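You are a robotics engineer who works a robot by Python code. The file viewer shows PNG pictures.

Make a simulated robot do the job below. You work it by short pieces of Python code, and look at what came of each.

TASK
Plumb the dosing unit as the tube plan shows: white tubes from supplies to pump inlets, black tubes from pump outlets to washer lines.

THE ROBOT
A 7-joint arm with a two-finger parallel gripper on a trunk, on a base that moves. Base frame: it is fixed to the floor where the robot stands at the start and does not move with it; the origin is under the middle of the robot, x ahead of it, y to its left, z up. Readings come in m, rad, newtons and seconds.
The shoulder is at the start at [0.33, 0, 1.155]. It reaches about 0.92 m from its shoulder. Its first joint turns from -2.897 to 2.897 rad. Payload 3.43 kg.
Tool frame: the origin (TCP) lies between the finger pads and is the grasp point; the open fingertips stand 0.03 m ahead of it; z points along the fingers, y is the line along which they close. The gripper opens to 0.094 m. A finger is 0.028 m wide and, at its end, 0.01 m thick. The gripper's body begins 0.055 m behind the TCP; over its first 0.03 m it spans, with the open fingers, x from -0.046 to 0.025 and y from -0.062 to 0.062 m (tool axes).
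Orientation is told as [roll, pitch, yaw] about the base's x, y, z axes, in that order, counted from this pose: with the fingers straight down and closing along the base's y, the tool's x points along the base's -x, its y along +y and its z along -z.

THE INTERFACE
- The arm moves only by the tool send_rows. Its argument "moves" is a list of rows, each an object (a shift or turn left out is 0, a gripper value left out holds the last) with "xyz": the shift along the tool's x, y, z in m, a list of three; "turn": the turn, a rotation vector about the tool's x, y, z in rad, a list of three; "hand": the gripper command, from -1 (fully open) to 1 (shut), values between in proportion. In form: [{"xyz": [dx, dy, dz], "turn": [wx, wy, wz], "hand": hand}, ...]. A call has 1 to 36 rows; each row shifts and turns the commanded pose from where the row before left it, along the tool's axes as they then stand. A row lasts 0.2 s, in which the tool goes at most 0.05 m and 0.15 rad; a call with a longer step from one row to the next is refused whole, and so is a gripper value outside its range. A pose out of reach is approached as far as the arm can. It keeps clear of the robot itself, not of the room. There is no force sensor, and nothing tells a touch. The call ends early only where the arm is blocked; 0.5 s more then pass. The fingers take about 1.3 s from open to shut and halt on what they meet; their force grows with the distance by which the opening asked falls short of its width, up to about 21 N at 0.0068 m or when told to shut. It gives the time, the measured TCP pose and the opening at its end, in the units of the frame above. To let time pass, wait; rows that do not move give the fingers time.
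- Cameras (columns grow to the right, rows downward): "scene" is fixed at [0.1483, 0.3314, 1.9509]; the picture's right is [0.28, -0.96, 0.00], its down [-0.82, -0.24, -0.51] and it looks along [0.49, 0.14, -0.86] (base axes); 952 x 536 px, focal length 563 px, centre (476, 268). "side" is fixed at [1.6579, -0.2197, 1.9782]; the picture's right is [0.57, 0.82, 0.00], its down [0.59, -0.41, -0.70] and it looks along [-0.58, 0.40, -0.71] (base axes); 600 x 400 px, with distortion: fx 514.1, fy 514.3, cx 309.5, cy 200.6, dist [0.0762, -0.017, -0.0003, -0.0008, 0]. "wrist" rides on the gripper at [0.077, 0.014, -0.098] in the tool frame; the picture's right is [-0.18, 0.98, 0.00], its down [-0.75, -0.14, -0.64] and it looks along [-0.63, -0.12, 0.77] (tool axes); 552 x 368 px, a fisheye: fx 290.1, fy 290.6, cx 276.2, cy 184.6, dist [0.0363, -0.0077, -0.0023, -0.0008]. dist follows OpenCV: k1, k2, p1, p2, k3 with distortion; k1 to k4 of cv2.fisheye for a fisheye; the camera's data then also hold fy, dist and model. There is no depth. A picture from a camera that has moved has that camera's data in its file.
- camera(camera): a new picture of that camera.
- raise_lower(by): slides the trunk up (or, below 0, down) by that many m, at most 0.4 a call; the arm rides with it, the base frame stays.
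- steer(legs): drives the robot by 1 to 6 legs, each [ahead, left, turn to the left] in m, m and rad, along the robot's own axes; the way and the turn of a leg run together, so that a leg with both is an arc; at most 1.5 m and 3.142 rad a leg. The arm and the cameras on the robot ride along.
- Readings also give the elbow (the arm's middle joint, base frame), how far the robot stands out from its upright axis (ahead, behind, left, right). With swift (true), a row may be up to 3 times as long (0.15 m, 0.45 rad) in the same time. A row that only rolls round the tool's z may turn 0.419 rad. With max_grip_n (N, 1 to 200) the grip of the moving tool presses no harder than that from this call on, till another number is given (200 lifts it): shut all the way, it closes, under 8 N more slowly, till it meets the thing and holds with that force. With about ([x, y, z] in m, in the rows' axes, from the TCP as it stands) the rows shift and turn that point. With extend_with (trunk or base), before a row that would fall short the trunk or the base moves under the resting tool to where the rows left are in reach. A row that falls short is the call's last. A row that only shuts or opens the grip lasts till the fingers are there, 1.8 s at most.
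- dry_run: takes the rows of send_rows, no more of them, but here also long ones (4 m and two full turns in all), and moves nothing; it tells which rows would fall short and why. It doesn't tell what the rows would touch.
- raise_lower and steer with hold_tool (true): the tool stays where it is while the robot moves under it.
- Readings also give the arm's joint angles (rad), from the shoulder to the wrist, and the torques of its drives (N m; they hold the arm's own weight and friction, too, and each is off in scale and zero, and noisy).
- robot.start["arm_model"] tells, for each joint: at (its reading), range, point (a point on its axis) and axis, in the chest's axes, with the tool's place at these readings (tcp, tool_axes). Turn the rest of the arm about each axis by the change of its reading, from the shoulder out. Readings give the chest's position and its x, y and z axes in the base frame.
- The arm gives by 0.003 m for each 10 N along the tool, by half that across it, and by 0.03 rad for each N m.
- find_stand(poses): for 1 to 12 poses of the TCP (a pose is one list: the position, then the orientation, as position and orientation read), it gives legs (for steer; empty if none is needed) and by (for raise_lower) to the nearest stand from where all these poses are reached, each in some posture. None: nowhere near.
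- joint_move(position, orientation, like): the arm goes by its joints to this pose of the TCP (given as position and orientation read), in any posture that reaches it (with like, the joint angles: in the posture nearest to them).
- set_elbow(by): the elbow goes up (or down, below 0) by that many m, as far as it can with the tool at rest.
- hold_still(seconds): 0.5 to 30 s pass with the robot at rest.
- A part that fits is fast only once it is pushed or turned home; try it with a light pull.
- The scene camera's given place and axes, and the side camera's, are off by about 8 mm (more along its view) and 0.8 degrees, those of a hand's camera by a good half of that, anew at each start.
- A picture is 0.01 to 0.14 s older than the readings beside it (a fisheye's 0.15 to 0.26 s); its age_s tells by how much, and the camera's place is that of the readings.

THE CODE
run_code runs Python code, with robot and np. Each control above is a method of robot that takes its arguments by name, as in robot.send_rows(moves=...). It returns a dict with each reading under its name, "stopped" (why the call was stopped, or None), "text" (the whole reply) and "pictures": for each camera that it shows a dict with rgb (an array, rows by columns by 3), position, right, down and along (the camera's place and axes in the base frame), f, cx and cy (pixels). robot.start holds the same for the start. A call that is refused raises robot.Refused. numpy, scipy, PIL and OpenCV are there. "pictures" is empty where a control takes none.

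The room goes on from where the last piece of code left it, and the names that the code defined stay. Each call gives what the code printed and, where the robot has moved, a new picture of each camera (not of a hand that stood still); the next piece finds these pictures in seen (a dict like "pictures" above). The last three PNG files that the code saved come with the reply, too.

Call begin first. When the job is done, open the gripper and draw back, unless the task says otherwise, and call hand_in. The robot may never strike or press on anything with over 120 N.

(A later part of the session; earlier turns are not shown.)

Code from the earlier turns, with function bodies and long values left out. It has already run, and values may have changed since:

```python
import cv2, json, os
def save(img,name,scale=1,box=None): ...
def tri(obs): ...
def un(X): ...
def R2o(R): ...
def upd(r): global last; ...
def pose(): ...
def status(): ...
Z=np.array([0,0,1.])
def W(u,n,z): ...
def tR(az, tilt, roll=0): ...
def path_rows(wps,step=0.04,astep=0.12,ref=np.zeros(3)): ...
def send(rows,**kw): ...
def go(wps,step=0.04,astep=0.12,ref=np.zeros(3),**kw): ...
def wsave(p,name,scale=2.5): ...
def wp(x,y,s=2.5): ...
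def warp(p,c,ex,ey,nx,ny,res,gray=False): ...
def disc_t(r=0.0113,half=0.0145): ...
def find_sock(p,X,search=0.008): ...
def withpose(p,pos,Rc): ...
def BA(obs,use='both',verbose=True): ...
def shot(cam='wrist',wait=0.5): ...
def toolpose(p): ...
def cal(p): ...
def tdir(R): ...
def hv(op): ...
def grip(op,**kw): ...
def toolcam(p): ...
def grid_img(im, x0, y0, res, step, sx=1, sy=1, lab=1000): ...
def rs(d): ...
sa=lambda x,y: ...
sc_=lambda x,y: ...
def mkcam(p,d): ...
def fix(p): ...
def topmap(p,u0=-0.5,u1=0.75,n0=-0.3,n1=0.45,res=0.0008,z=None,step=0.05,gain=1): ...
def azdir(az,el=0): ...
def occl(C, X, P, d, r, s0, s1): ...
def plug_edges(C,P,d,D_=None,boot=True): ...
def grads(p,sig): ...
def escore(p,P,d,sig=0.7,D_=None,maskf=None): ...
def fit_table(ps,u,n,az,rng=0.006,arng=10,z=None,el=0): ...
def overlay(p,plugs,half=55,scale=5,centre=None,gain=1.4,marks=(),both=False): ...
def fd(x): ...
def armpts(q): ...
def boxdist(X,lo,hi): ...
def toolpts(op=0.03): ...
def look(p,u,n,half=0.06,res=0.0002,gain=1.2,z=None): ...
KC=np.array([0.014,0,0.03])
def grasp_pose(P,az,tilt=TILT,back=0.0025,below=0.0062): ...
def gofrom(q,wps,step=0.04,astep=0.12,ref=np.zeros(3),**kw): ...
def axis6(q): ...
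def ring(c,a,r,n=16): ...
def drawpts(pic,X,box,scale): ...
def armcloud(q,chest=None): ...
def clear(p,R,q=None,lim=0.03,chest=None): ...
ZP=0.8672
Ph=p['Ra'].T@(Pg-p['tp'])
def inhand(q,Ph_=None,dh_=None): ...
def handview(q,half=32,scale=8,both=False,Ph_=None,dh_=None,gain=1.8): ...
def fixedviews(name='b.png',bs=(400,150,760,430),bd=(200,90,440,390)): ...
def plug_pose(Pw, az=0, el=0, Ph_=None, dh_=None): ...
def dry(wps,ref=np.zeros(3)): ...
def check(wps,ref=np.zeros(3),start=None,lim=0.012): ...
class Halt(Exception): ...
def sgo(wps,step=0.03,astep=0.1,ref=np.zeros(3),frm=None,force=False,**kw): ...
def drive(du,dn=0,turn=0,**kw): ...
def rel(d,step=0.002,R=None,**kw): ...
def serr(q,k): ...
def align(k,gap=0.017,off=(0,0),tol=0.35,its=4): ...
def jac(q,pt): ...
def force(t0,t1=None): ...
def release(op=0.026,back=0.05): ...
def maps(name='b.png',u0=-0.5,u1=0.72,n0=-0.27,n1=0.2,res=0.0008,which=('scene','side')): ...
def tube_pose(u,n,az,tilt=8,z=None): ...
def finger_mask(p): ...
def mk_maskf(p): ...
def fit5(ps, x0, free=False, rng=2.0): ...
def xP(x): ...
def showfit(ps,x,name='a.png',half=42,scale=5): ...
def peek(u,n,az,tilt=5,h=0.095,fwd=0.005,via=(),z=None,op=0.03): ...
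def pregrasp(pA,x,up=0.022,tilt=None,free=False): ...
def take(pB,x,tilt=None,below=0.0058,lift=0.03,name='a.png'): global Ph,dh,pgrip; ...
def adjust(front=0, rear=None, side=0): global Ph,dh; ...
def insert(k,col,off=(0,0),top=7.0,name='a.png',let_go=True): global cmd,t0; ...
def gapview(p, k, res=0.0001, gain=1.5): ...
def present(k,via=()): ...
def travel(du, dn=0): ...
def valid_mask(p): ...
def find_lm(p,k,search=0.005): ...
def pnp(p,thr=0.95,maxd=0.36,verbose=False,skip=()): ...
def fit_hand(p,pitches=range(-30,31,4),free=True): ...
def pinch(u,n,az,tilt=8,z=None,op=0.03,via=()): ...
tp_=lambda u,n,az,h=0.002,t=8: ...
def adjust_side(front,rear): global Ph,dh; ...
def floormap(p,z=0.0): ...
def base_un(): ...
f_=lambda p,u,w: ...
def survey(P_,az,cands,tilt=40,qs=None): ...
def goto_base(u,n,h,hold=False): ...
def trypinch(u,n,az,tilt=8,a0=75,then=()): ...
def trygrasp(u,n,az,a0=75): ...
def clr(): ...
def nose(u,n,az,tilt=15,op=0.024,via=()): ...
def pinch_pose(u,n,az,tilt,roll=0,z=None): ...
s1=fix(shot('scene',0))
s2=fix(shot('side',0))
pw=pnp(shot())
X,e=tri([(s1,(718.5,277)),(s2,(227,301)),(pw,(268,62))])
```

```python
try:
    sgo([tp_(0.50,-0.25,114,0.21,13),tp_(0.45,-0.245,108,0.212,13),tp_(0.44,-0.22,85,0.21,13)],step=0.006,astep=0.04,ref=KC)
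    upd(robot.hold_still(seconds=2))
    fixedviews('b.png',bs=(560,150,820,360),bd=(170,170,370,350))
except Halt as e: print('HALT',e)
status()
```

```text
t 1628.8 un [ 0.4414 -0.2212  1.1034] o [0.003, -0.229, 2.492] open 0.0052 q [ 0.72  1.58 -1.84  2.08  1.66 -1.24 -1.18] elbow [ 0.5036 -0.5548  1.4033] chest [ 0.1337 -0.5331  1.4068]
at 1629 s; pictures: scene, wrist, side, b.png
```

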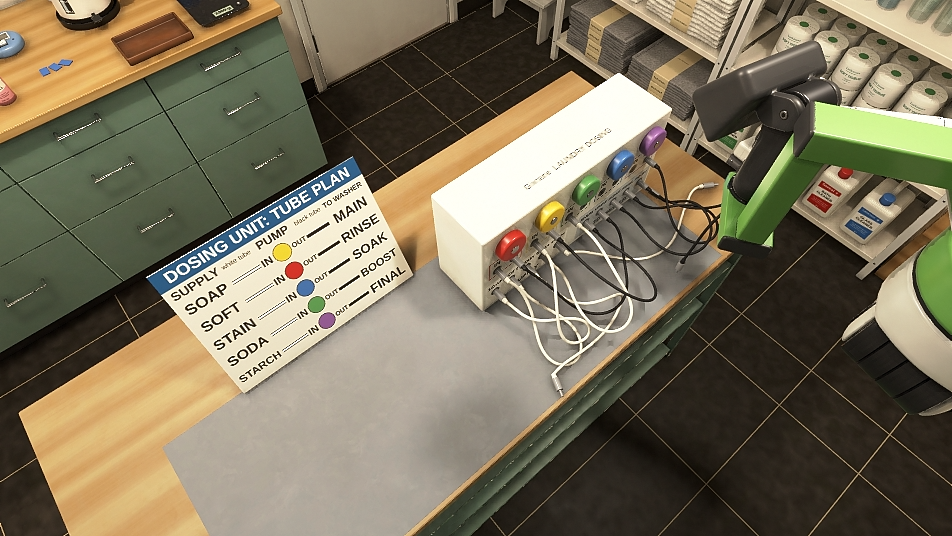

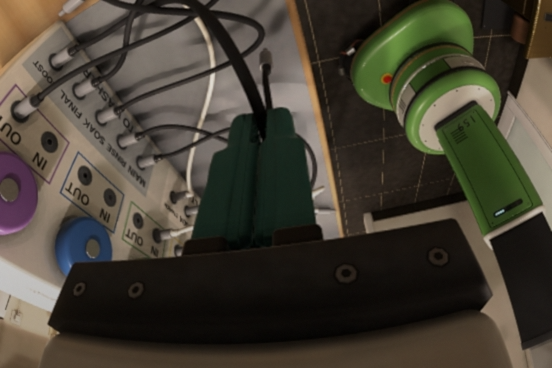

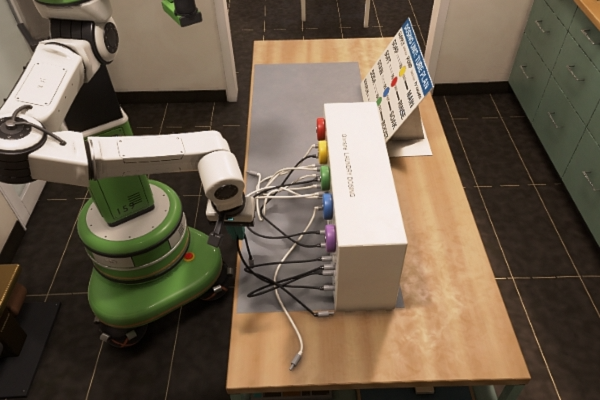

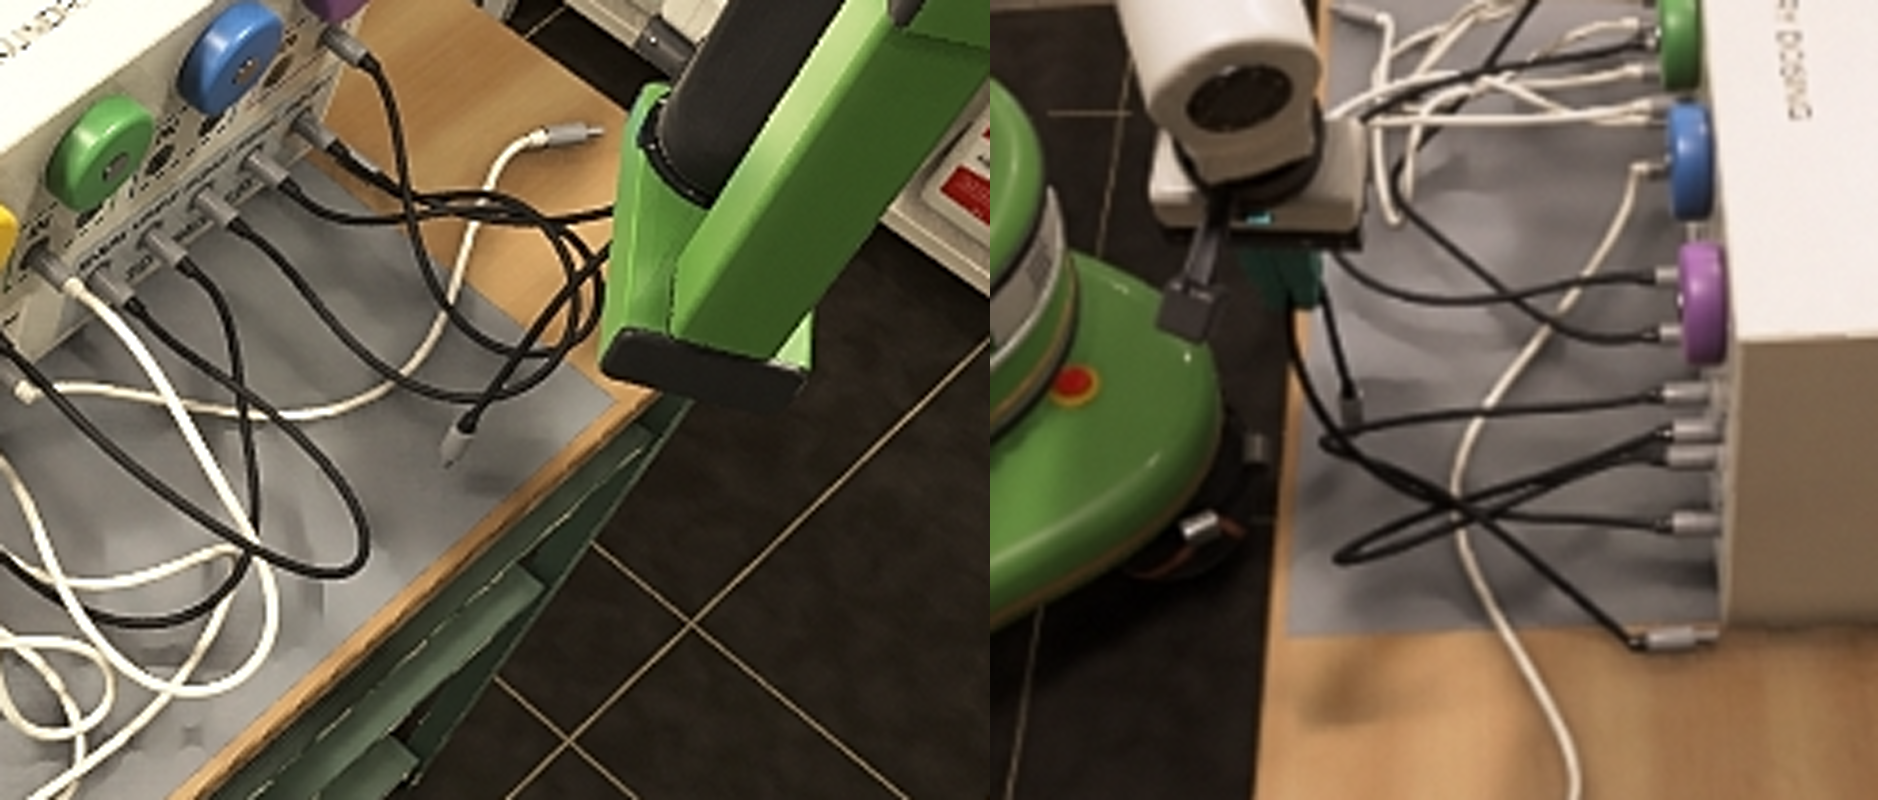

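```python
try:
    sgo([tp_(0.43,-0.212,82,0.205,13),tp_(0.435,-0.215,82,0.19,13),tp_(0.475,-0.235,82,0.15,13),tp_(0.515,-0.25,84,0.09,13)],step=0.006,astep=0.04,ref=KC)
    fixedviews('a.png',bs=(560,150,820,360),bd=(170,170,370,350))
    sgo([tp_(0.54,-0.256,86,0.04,13),tp_(0.545,-0.256,87,0.006,13)],step=0.006,astep=0.04,ref=KC)
    fixedviews('b.png',bs=(560,150,820,360),bd=(170,170,370,350))
except Halt as e: print('HALT',e)
status()
```

```text
t 1643.0 un [ 0.5471 -0.2568  0.8992] o [0.007, -0.229, 2.526] open 0.0053 q [ 0.64  1.26 -2.06  1.46  1.54 -1.09 -1.69] elbow [ 0.4799 -0.5272  1.2819] chest [ 0.133  -0.5325  1.4102]
at 1643 s; pictures: scene, wrist, side, a.png, b.png
```

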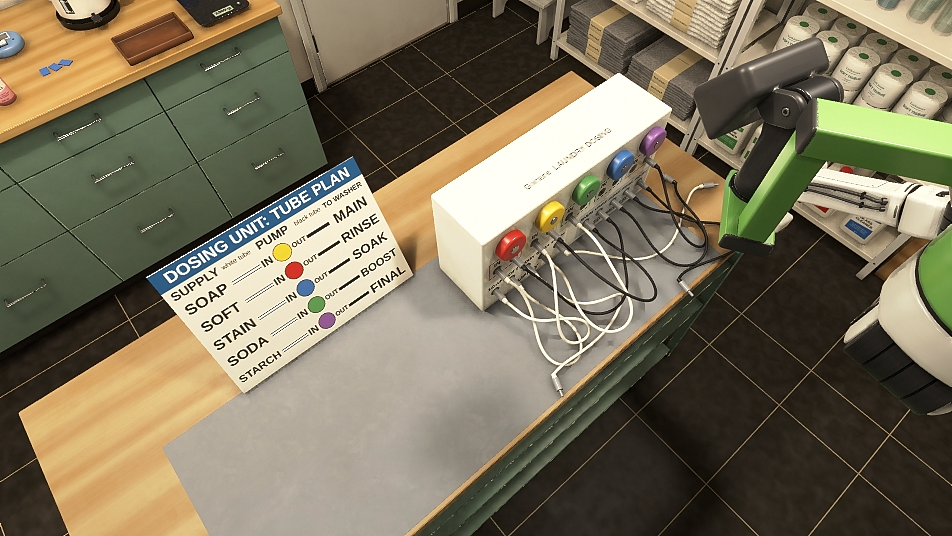

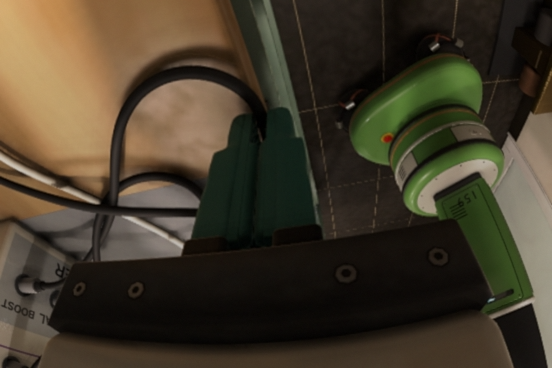

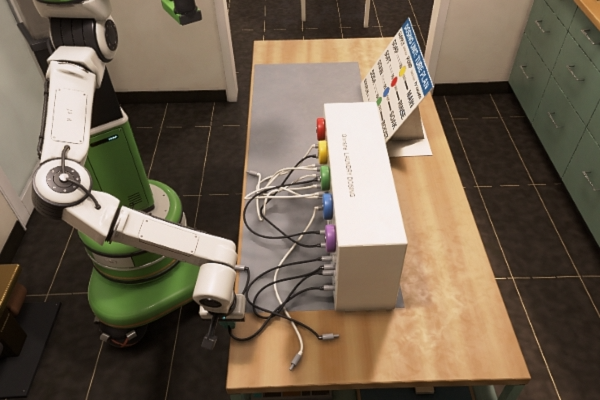

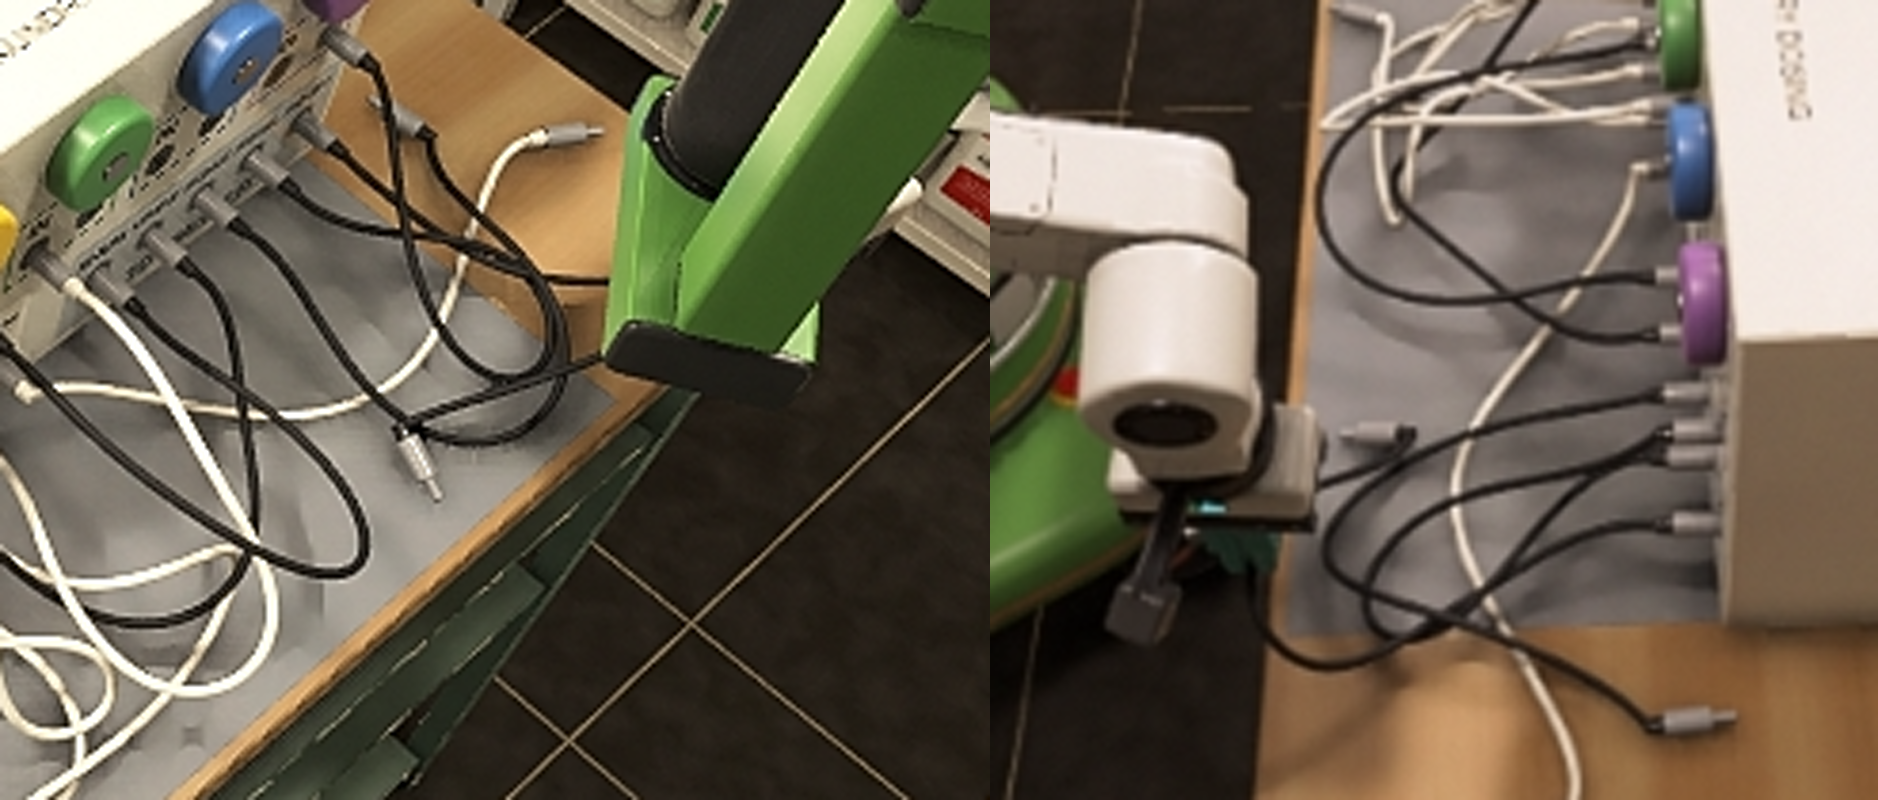

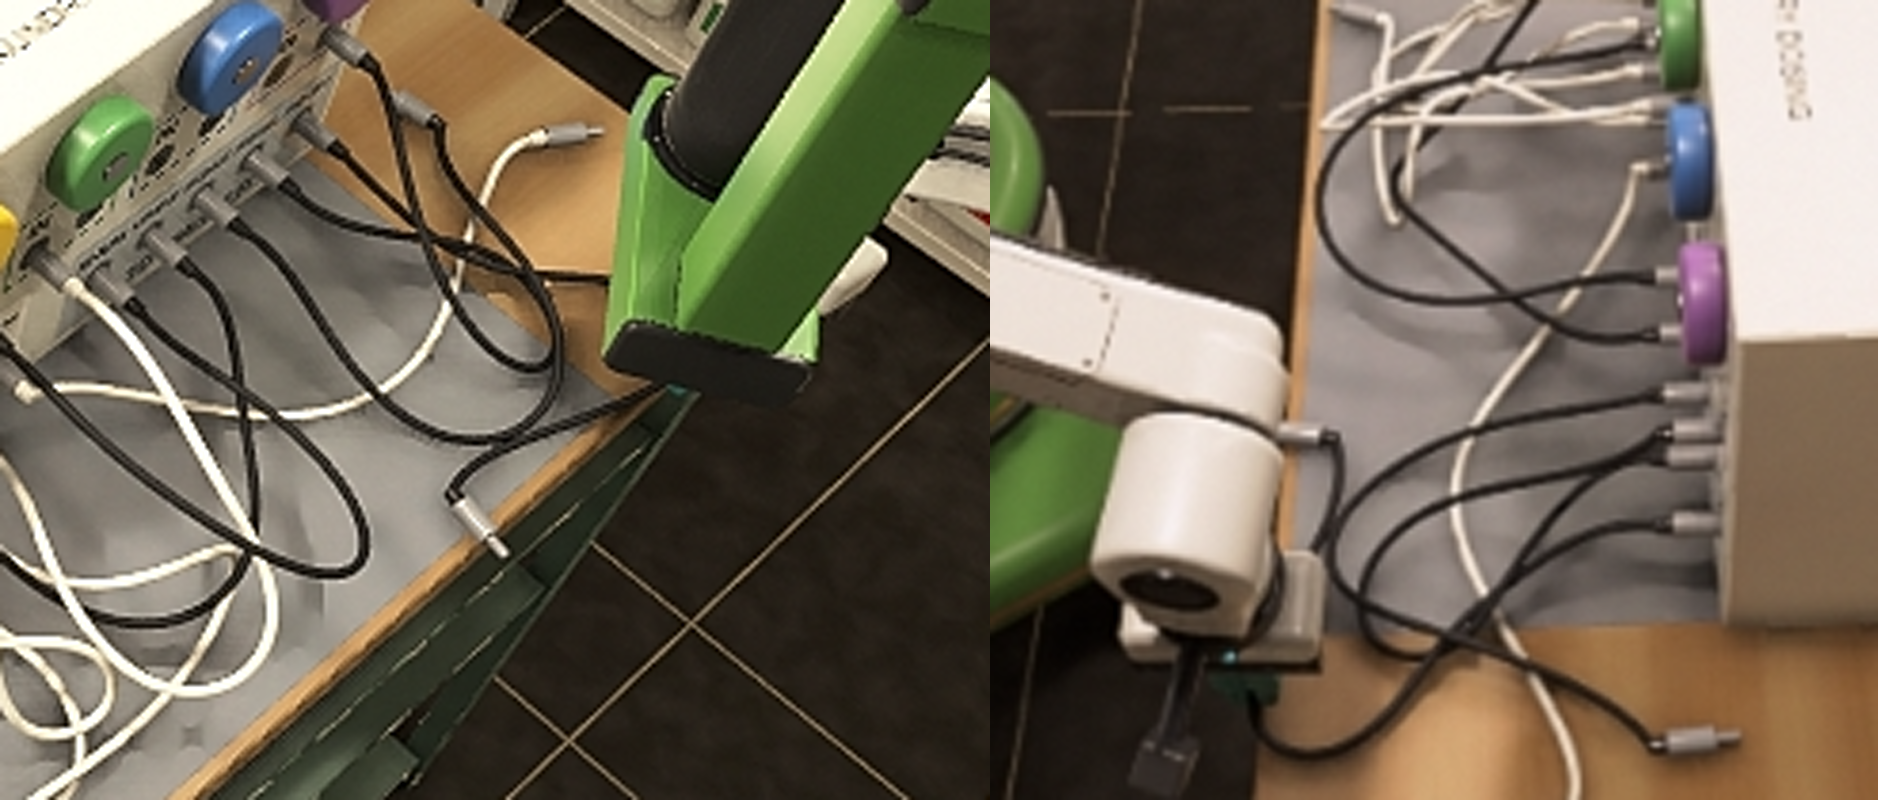

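```python
try:
    sgo([tp_(0.545,-0.248,80,0.006,13),tp_(0.53,-0.245,76,0.004,13)],step=0.003,astep=0.025,ref=KC)
    fixedviews('b.png',bs=(560,150,820,360),bd=(170,170,370,350))
except Halt as e: print('HALT',e)
status()
```

```text
t 1645.6 un [ 0.5301 -0.2454  0.8973] o [0.002, -0.223, 2.337] open 0.0051 q [ 0.66  1.25 -2.07  1.52  1.48 -1.04 -1.44] elbow [ 0.4815 -0.5341  1.2775] chest [ 0.1335 -0.533   1.4119]
at 1646 s; pictures: scene, wrist, side, b.png
```

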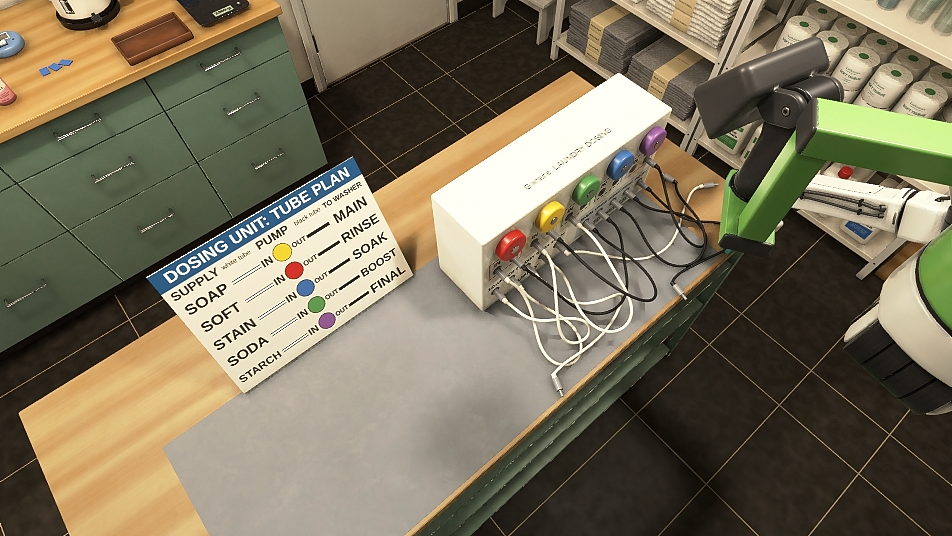

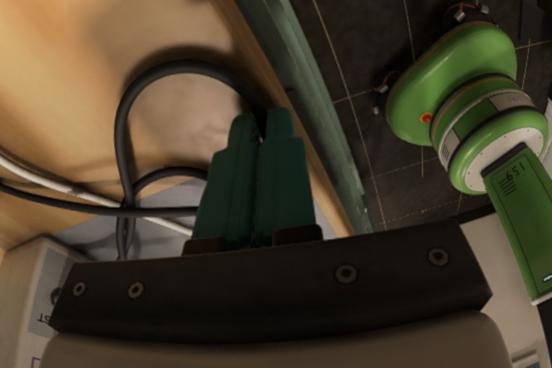

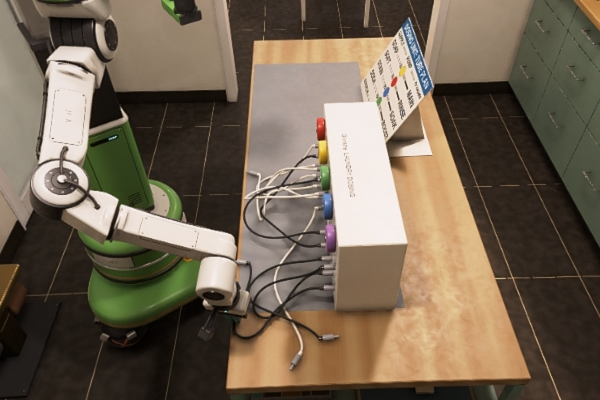

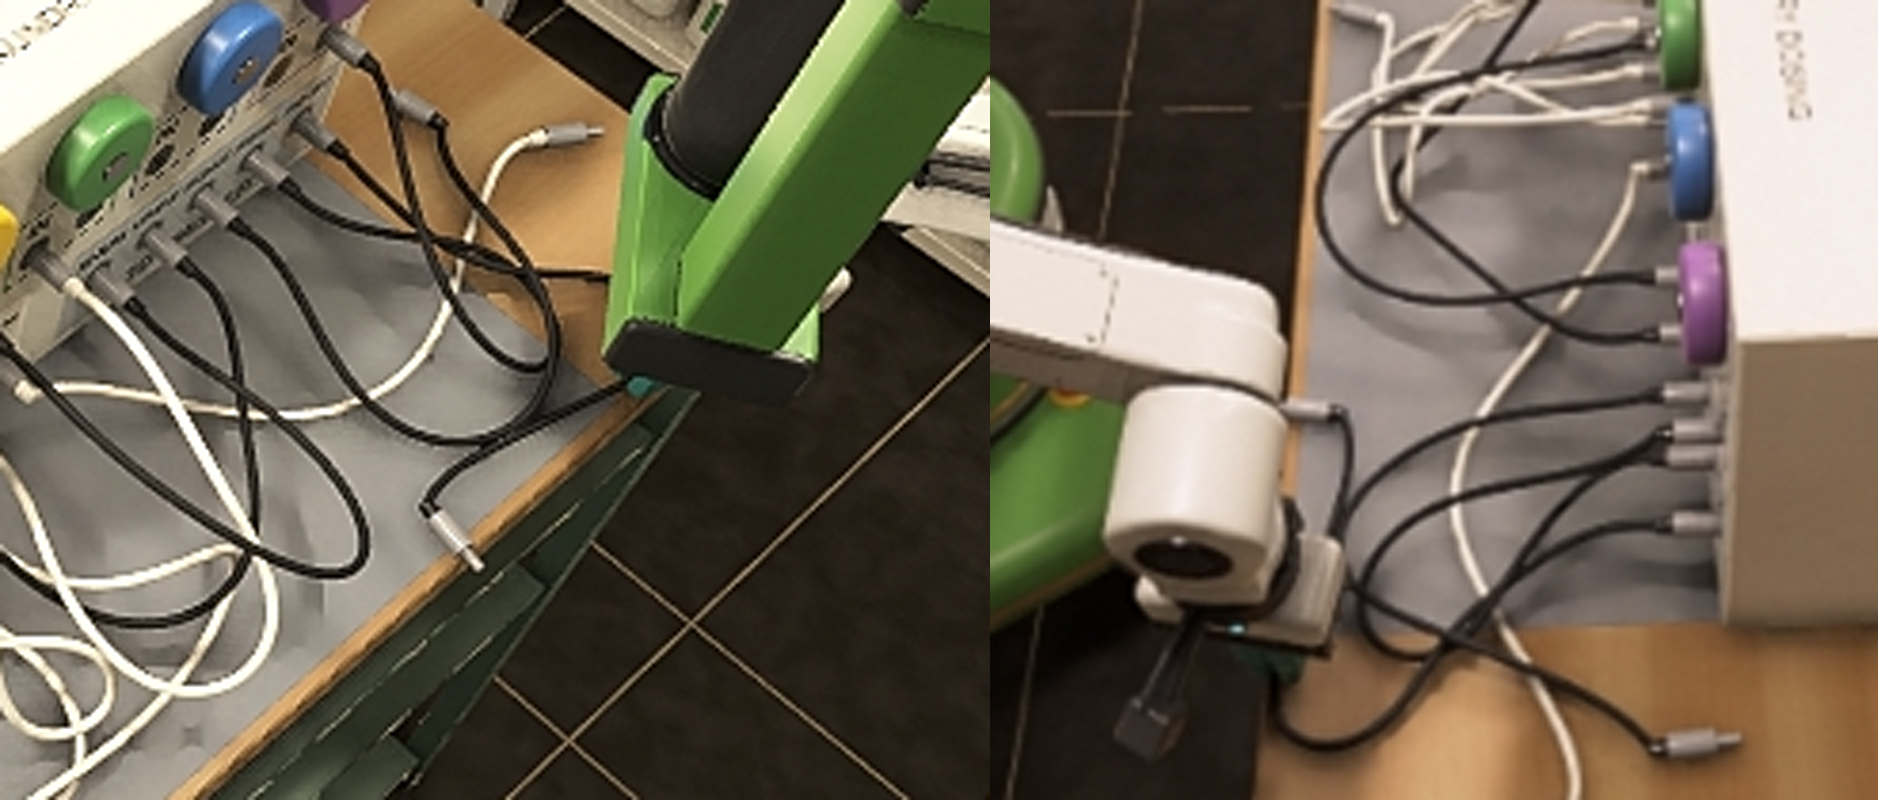

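```python
try:
    sgo([tp_(0.56,-0.238,74,0.003,13)],step=0.003,astep=0.025,ref=KC)
    grip(0.02); upd(robot.hold_still(seconds=0.5))
    fixedviews('b.png',bs=(560,150,820,360),bd=(170,170,370,350))
    rel(Z*0.10,step=0.012)
    grip(0.026)
    sgo([(W(0.40,-0.235,0.99),tR(90,8))])
    p=pnp(shot()); save(look(p,0.38,-0.215,half=0.08,res=0.00025),'a.png')
except Halt as e: print('HALT',e)
status()
```

```text
t 1654.9 un [ 0.3998 -0.236   0.9903] o [-0.003, -0.139, 2.582] open 0.0262 q [ 0.68  1.42 -2.11  2.11  1.27 -1.14 -1.08] elbow [ 0.5011 -0.5443  1.3342] chest [ 0.1342 -0.5322  1.4105]
at 1655 s; pictures: scene, wrist, side, b.png, a.png
```

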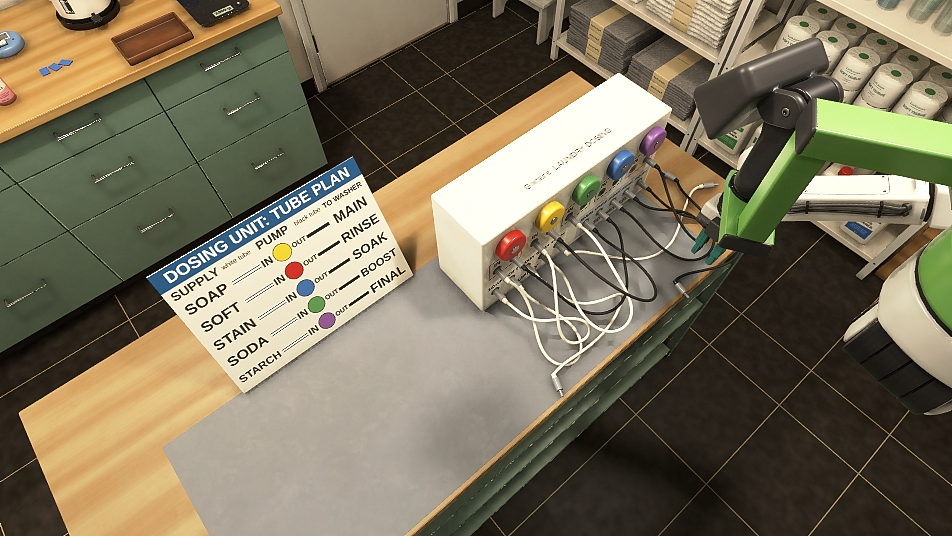

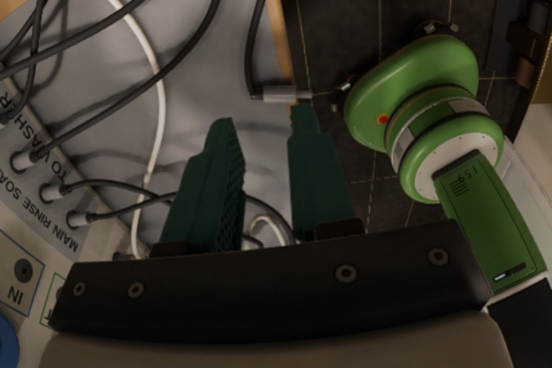

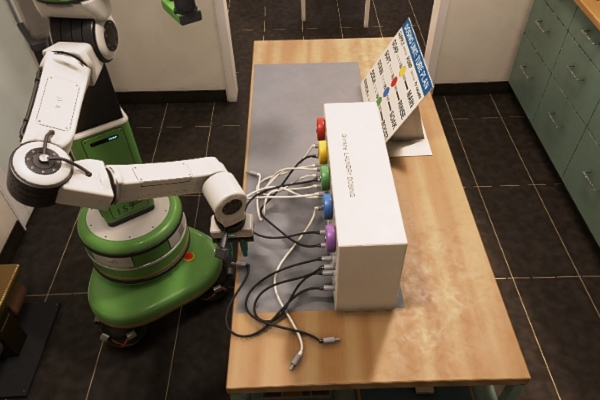

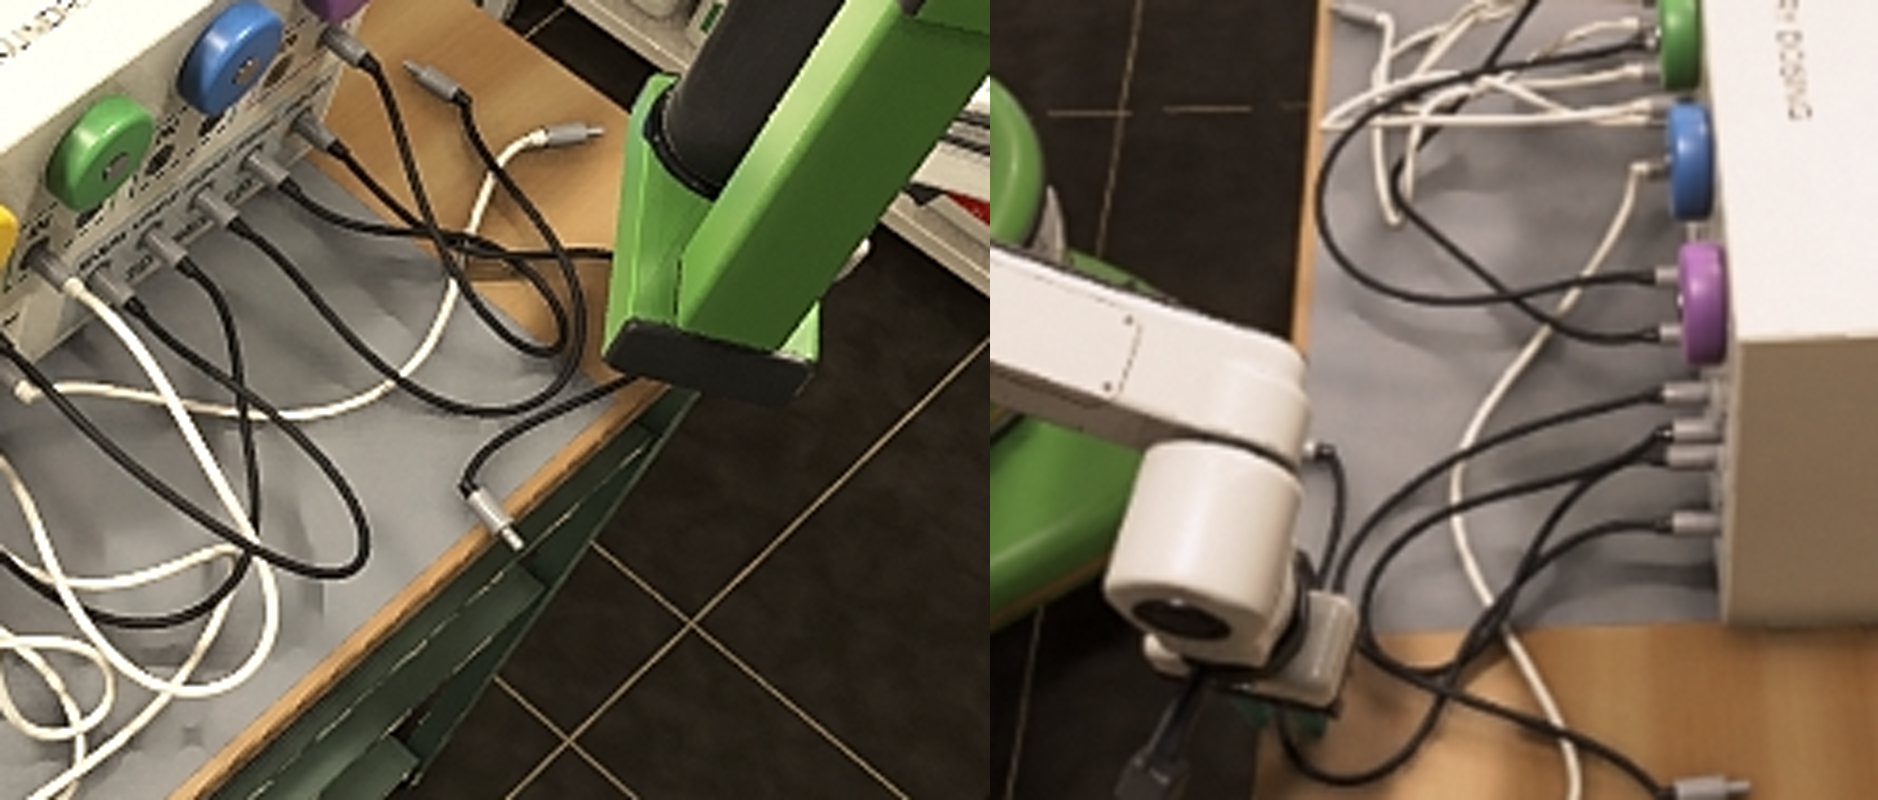

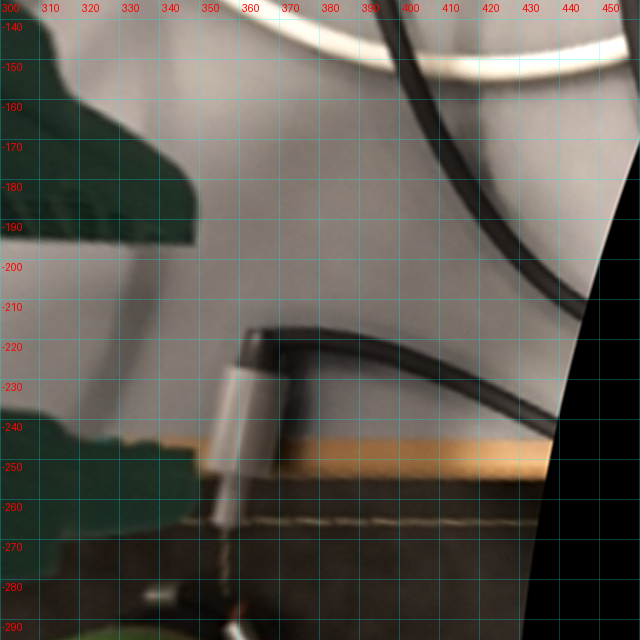

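```python
try:
    u0,n0=nose(0.3595,-0.251,172,tilt=10,via=[(W(0.37,-0.25,1.0),tR(130,8)),(W(0.36,-0.245,0.99),tR(172,10))])
    sgo([tp_(u0,n0,172,0.008,10),tp_(0.35,-0.225,120,0.008,10),tp_(0.352,-0.198,62,0.008,10),tp_(0.352,-0.198,62,0.0018,10)],step=0.006,astep=0.06,ref=KC)
    grip(0.026); rel(Z*0.06,step=0.012)
    pA=peek(0.35,-0.197,62,fwd=-0.01,op=0.026)
    save(look(pA,0.36,-0.2,half=0.07,res=0.0002),'a.png')
except Halt as e: print('HALT',e)
status()
```

```text
0.0128
t 1674.4 un [ 0.3588 -0.2019  0.9637] o [-0.002, -0.091, 2.088] open 0.0262 q [ 0.69  1.1  -2.01  2.08  0.99 -1.39 -0.56] elbow [ 0.4581 -0.5404  1.2251] chest [ 0.1324 -0.5338  1.4098]
at 1674 s; pictures: scene, wrist, side, a.png
```

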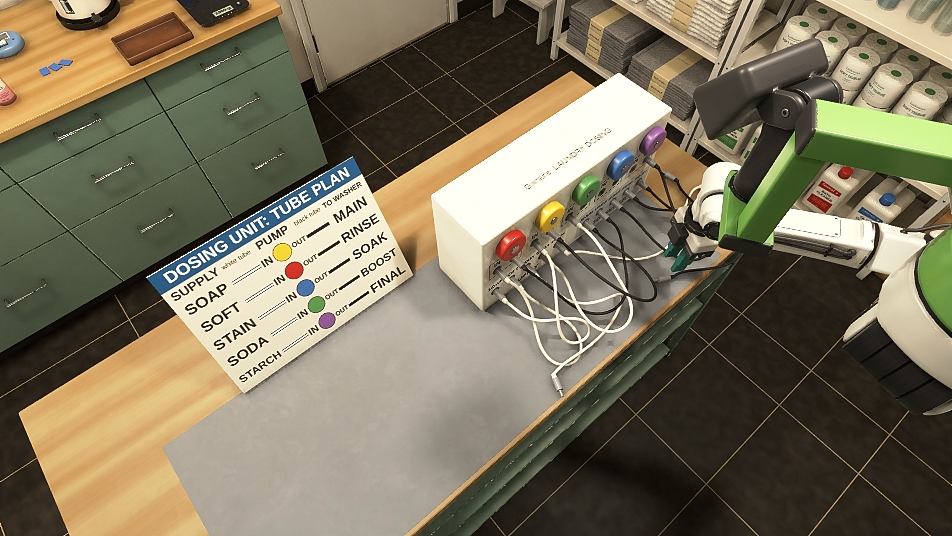

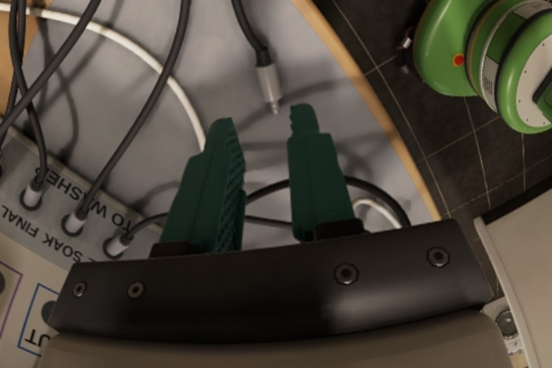

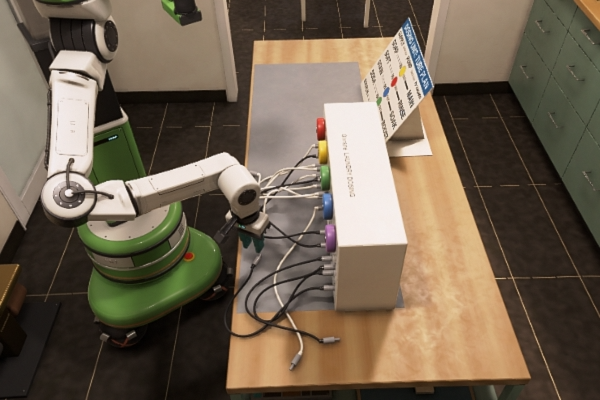

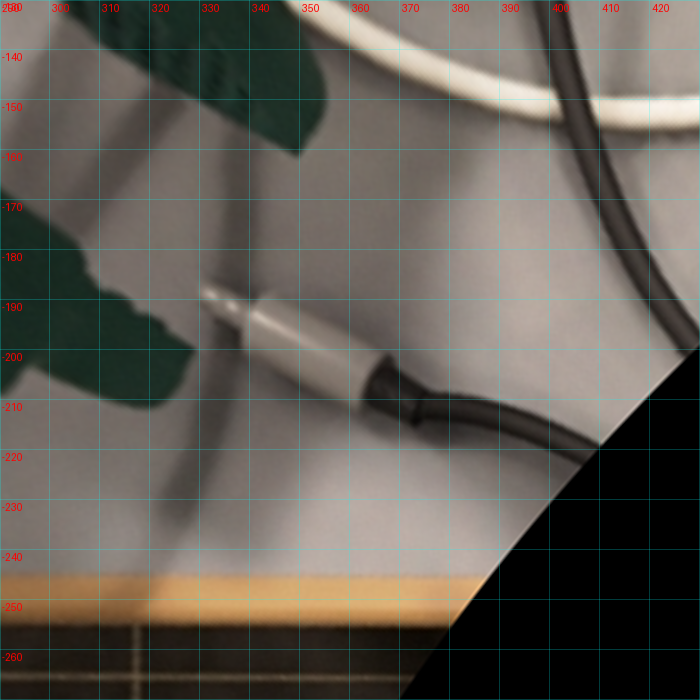

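```python
try:
    f=fit_table([pA],0.3435,-0.195,62,0.0015,5); print(f)
    pB,x=pregrasp(pA,[f[0]*1000,f[1]*1000,ZP*1000,f[2],0])
except Halt as e: print('HALT',e)
status()
```

```text
(np.float64(0.3428157373640324), np.float64(-0.1952722410989182), np.float64(62.80856860470192), np.float64(0.18700797226374427))
fit2 [ 342.7 -194.9  867.2   62.8    0.9] 0.164
t 1676.9 un [ 0.3711 -0.2098  0.913 ] o [0.002, -0.703, 2.104] open 0.0262 q [ 0.88  0.93 -1.9   1.76  1.55 -1.14 -1.26] elbow [ 0.418  -0.5913  1.1787] chest [ 0.1324 -0.5339  1.4094]
at 1677 s; pictures: scene, wrist, side, a.png
```

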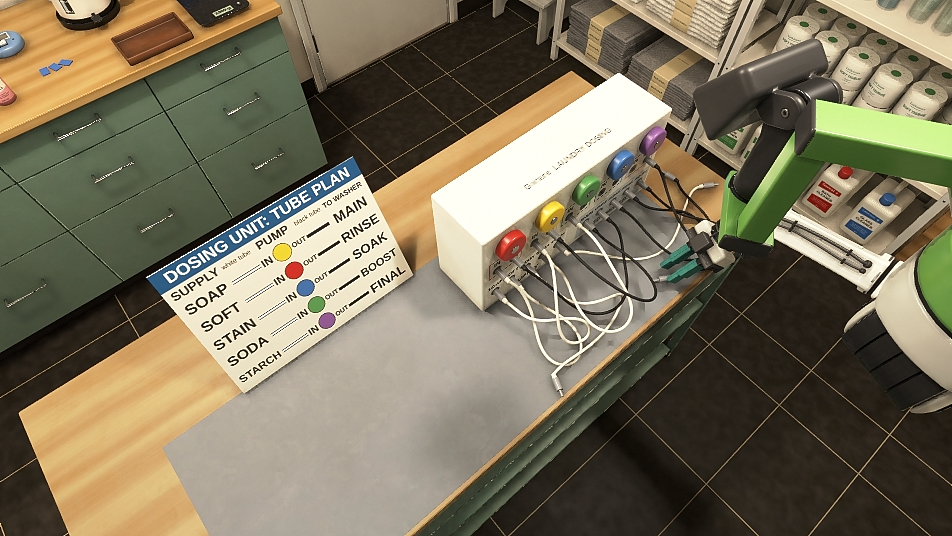

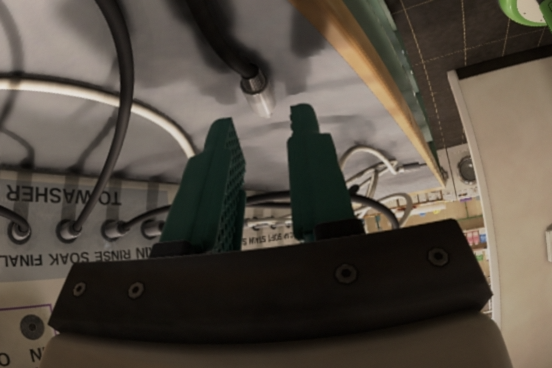

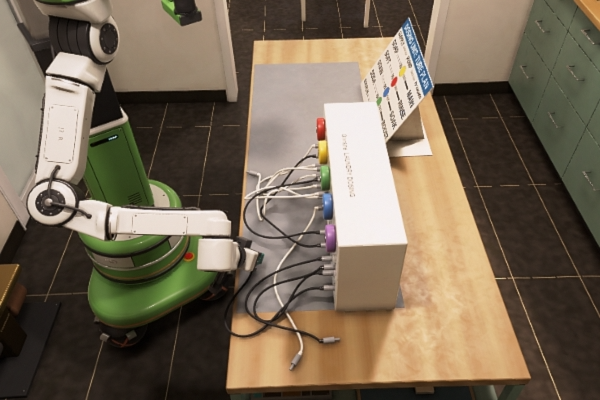

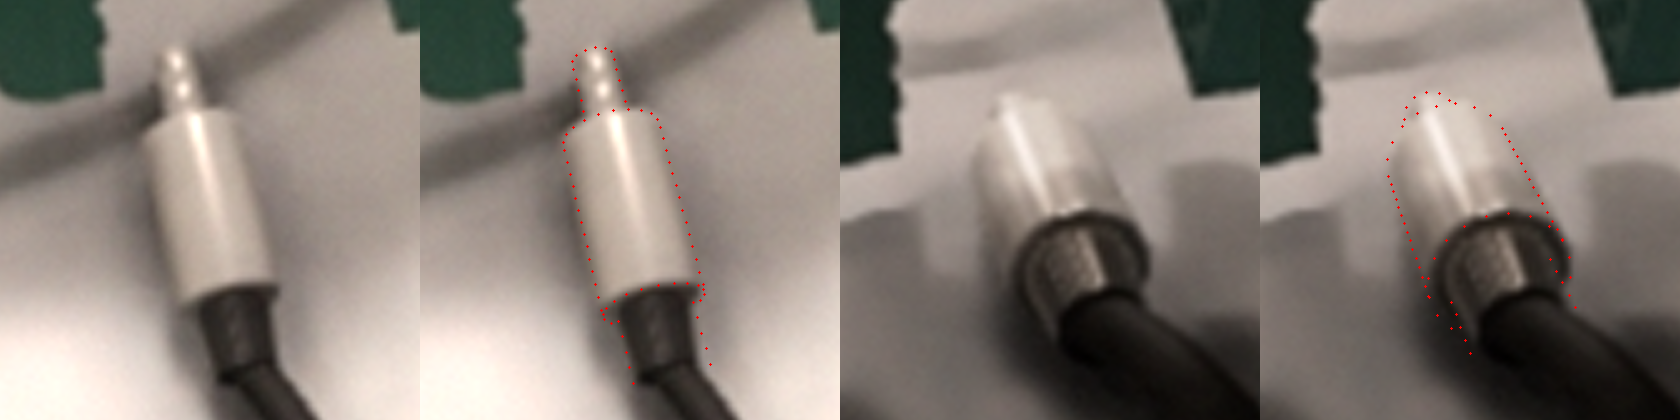

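```python
try:
    x=np.array([342.7,-194.9,867.2,62.8,0.4])
    p=take(pB,x,below=0.0063,name='b.png')
    sgo([plug_pose(W(0.345,-0.195,0.97),48,2),plug_pose(W(0.31,-0.15,1.035),18,2)],step=0.012,astep=0.06,ref=Ph)
    drive(-0.06,hold_tool=True)
    p=present('U6',via=[plug_pose(W(0.283,-0.10,1.035),0,0)])
    fixedviews('c.png',bs=(520,150,780,360),bd=(200,170,380,370))
except Halt as e: print('HALT',e)
```

```text
Ph [-0.0088  0.0007  0.0416] dh [-0.7742 -0.0019  0.6329]
opening 0.0126
pnp 10 [-0.5 -0.6  0.4  0.   0.7  0.8] rms 0.07
t 1690.7 un [ 0.2794 -0.0578  1.0233] o [-0.002, -0.678, 1.011] open 0.0126 q [ 0.67  0.62 -1.72  2.03  0.46 -1.21  0.29] elbow [ 0.2869 -0.5203  1.1064] chest [ 0.0723 -0.5323  1.4103]
at 1691 s; pictures: scene, wrist, side, b.png, a.png, c.png
```

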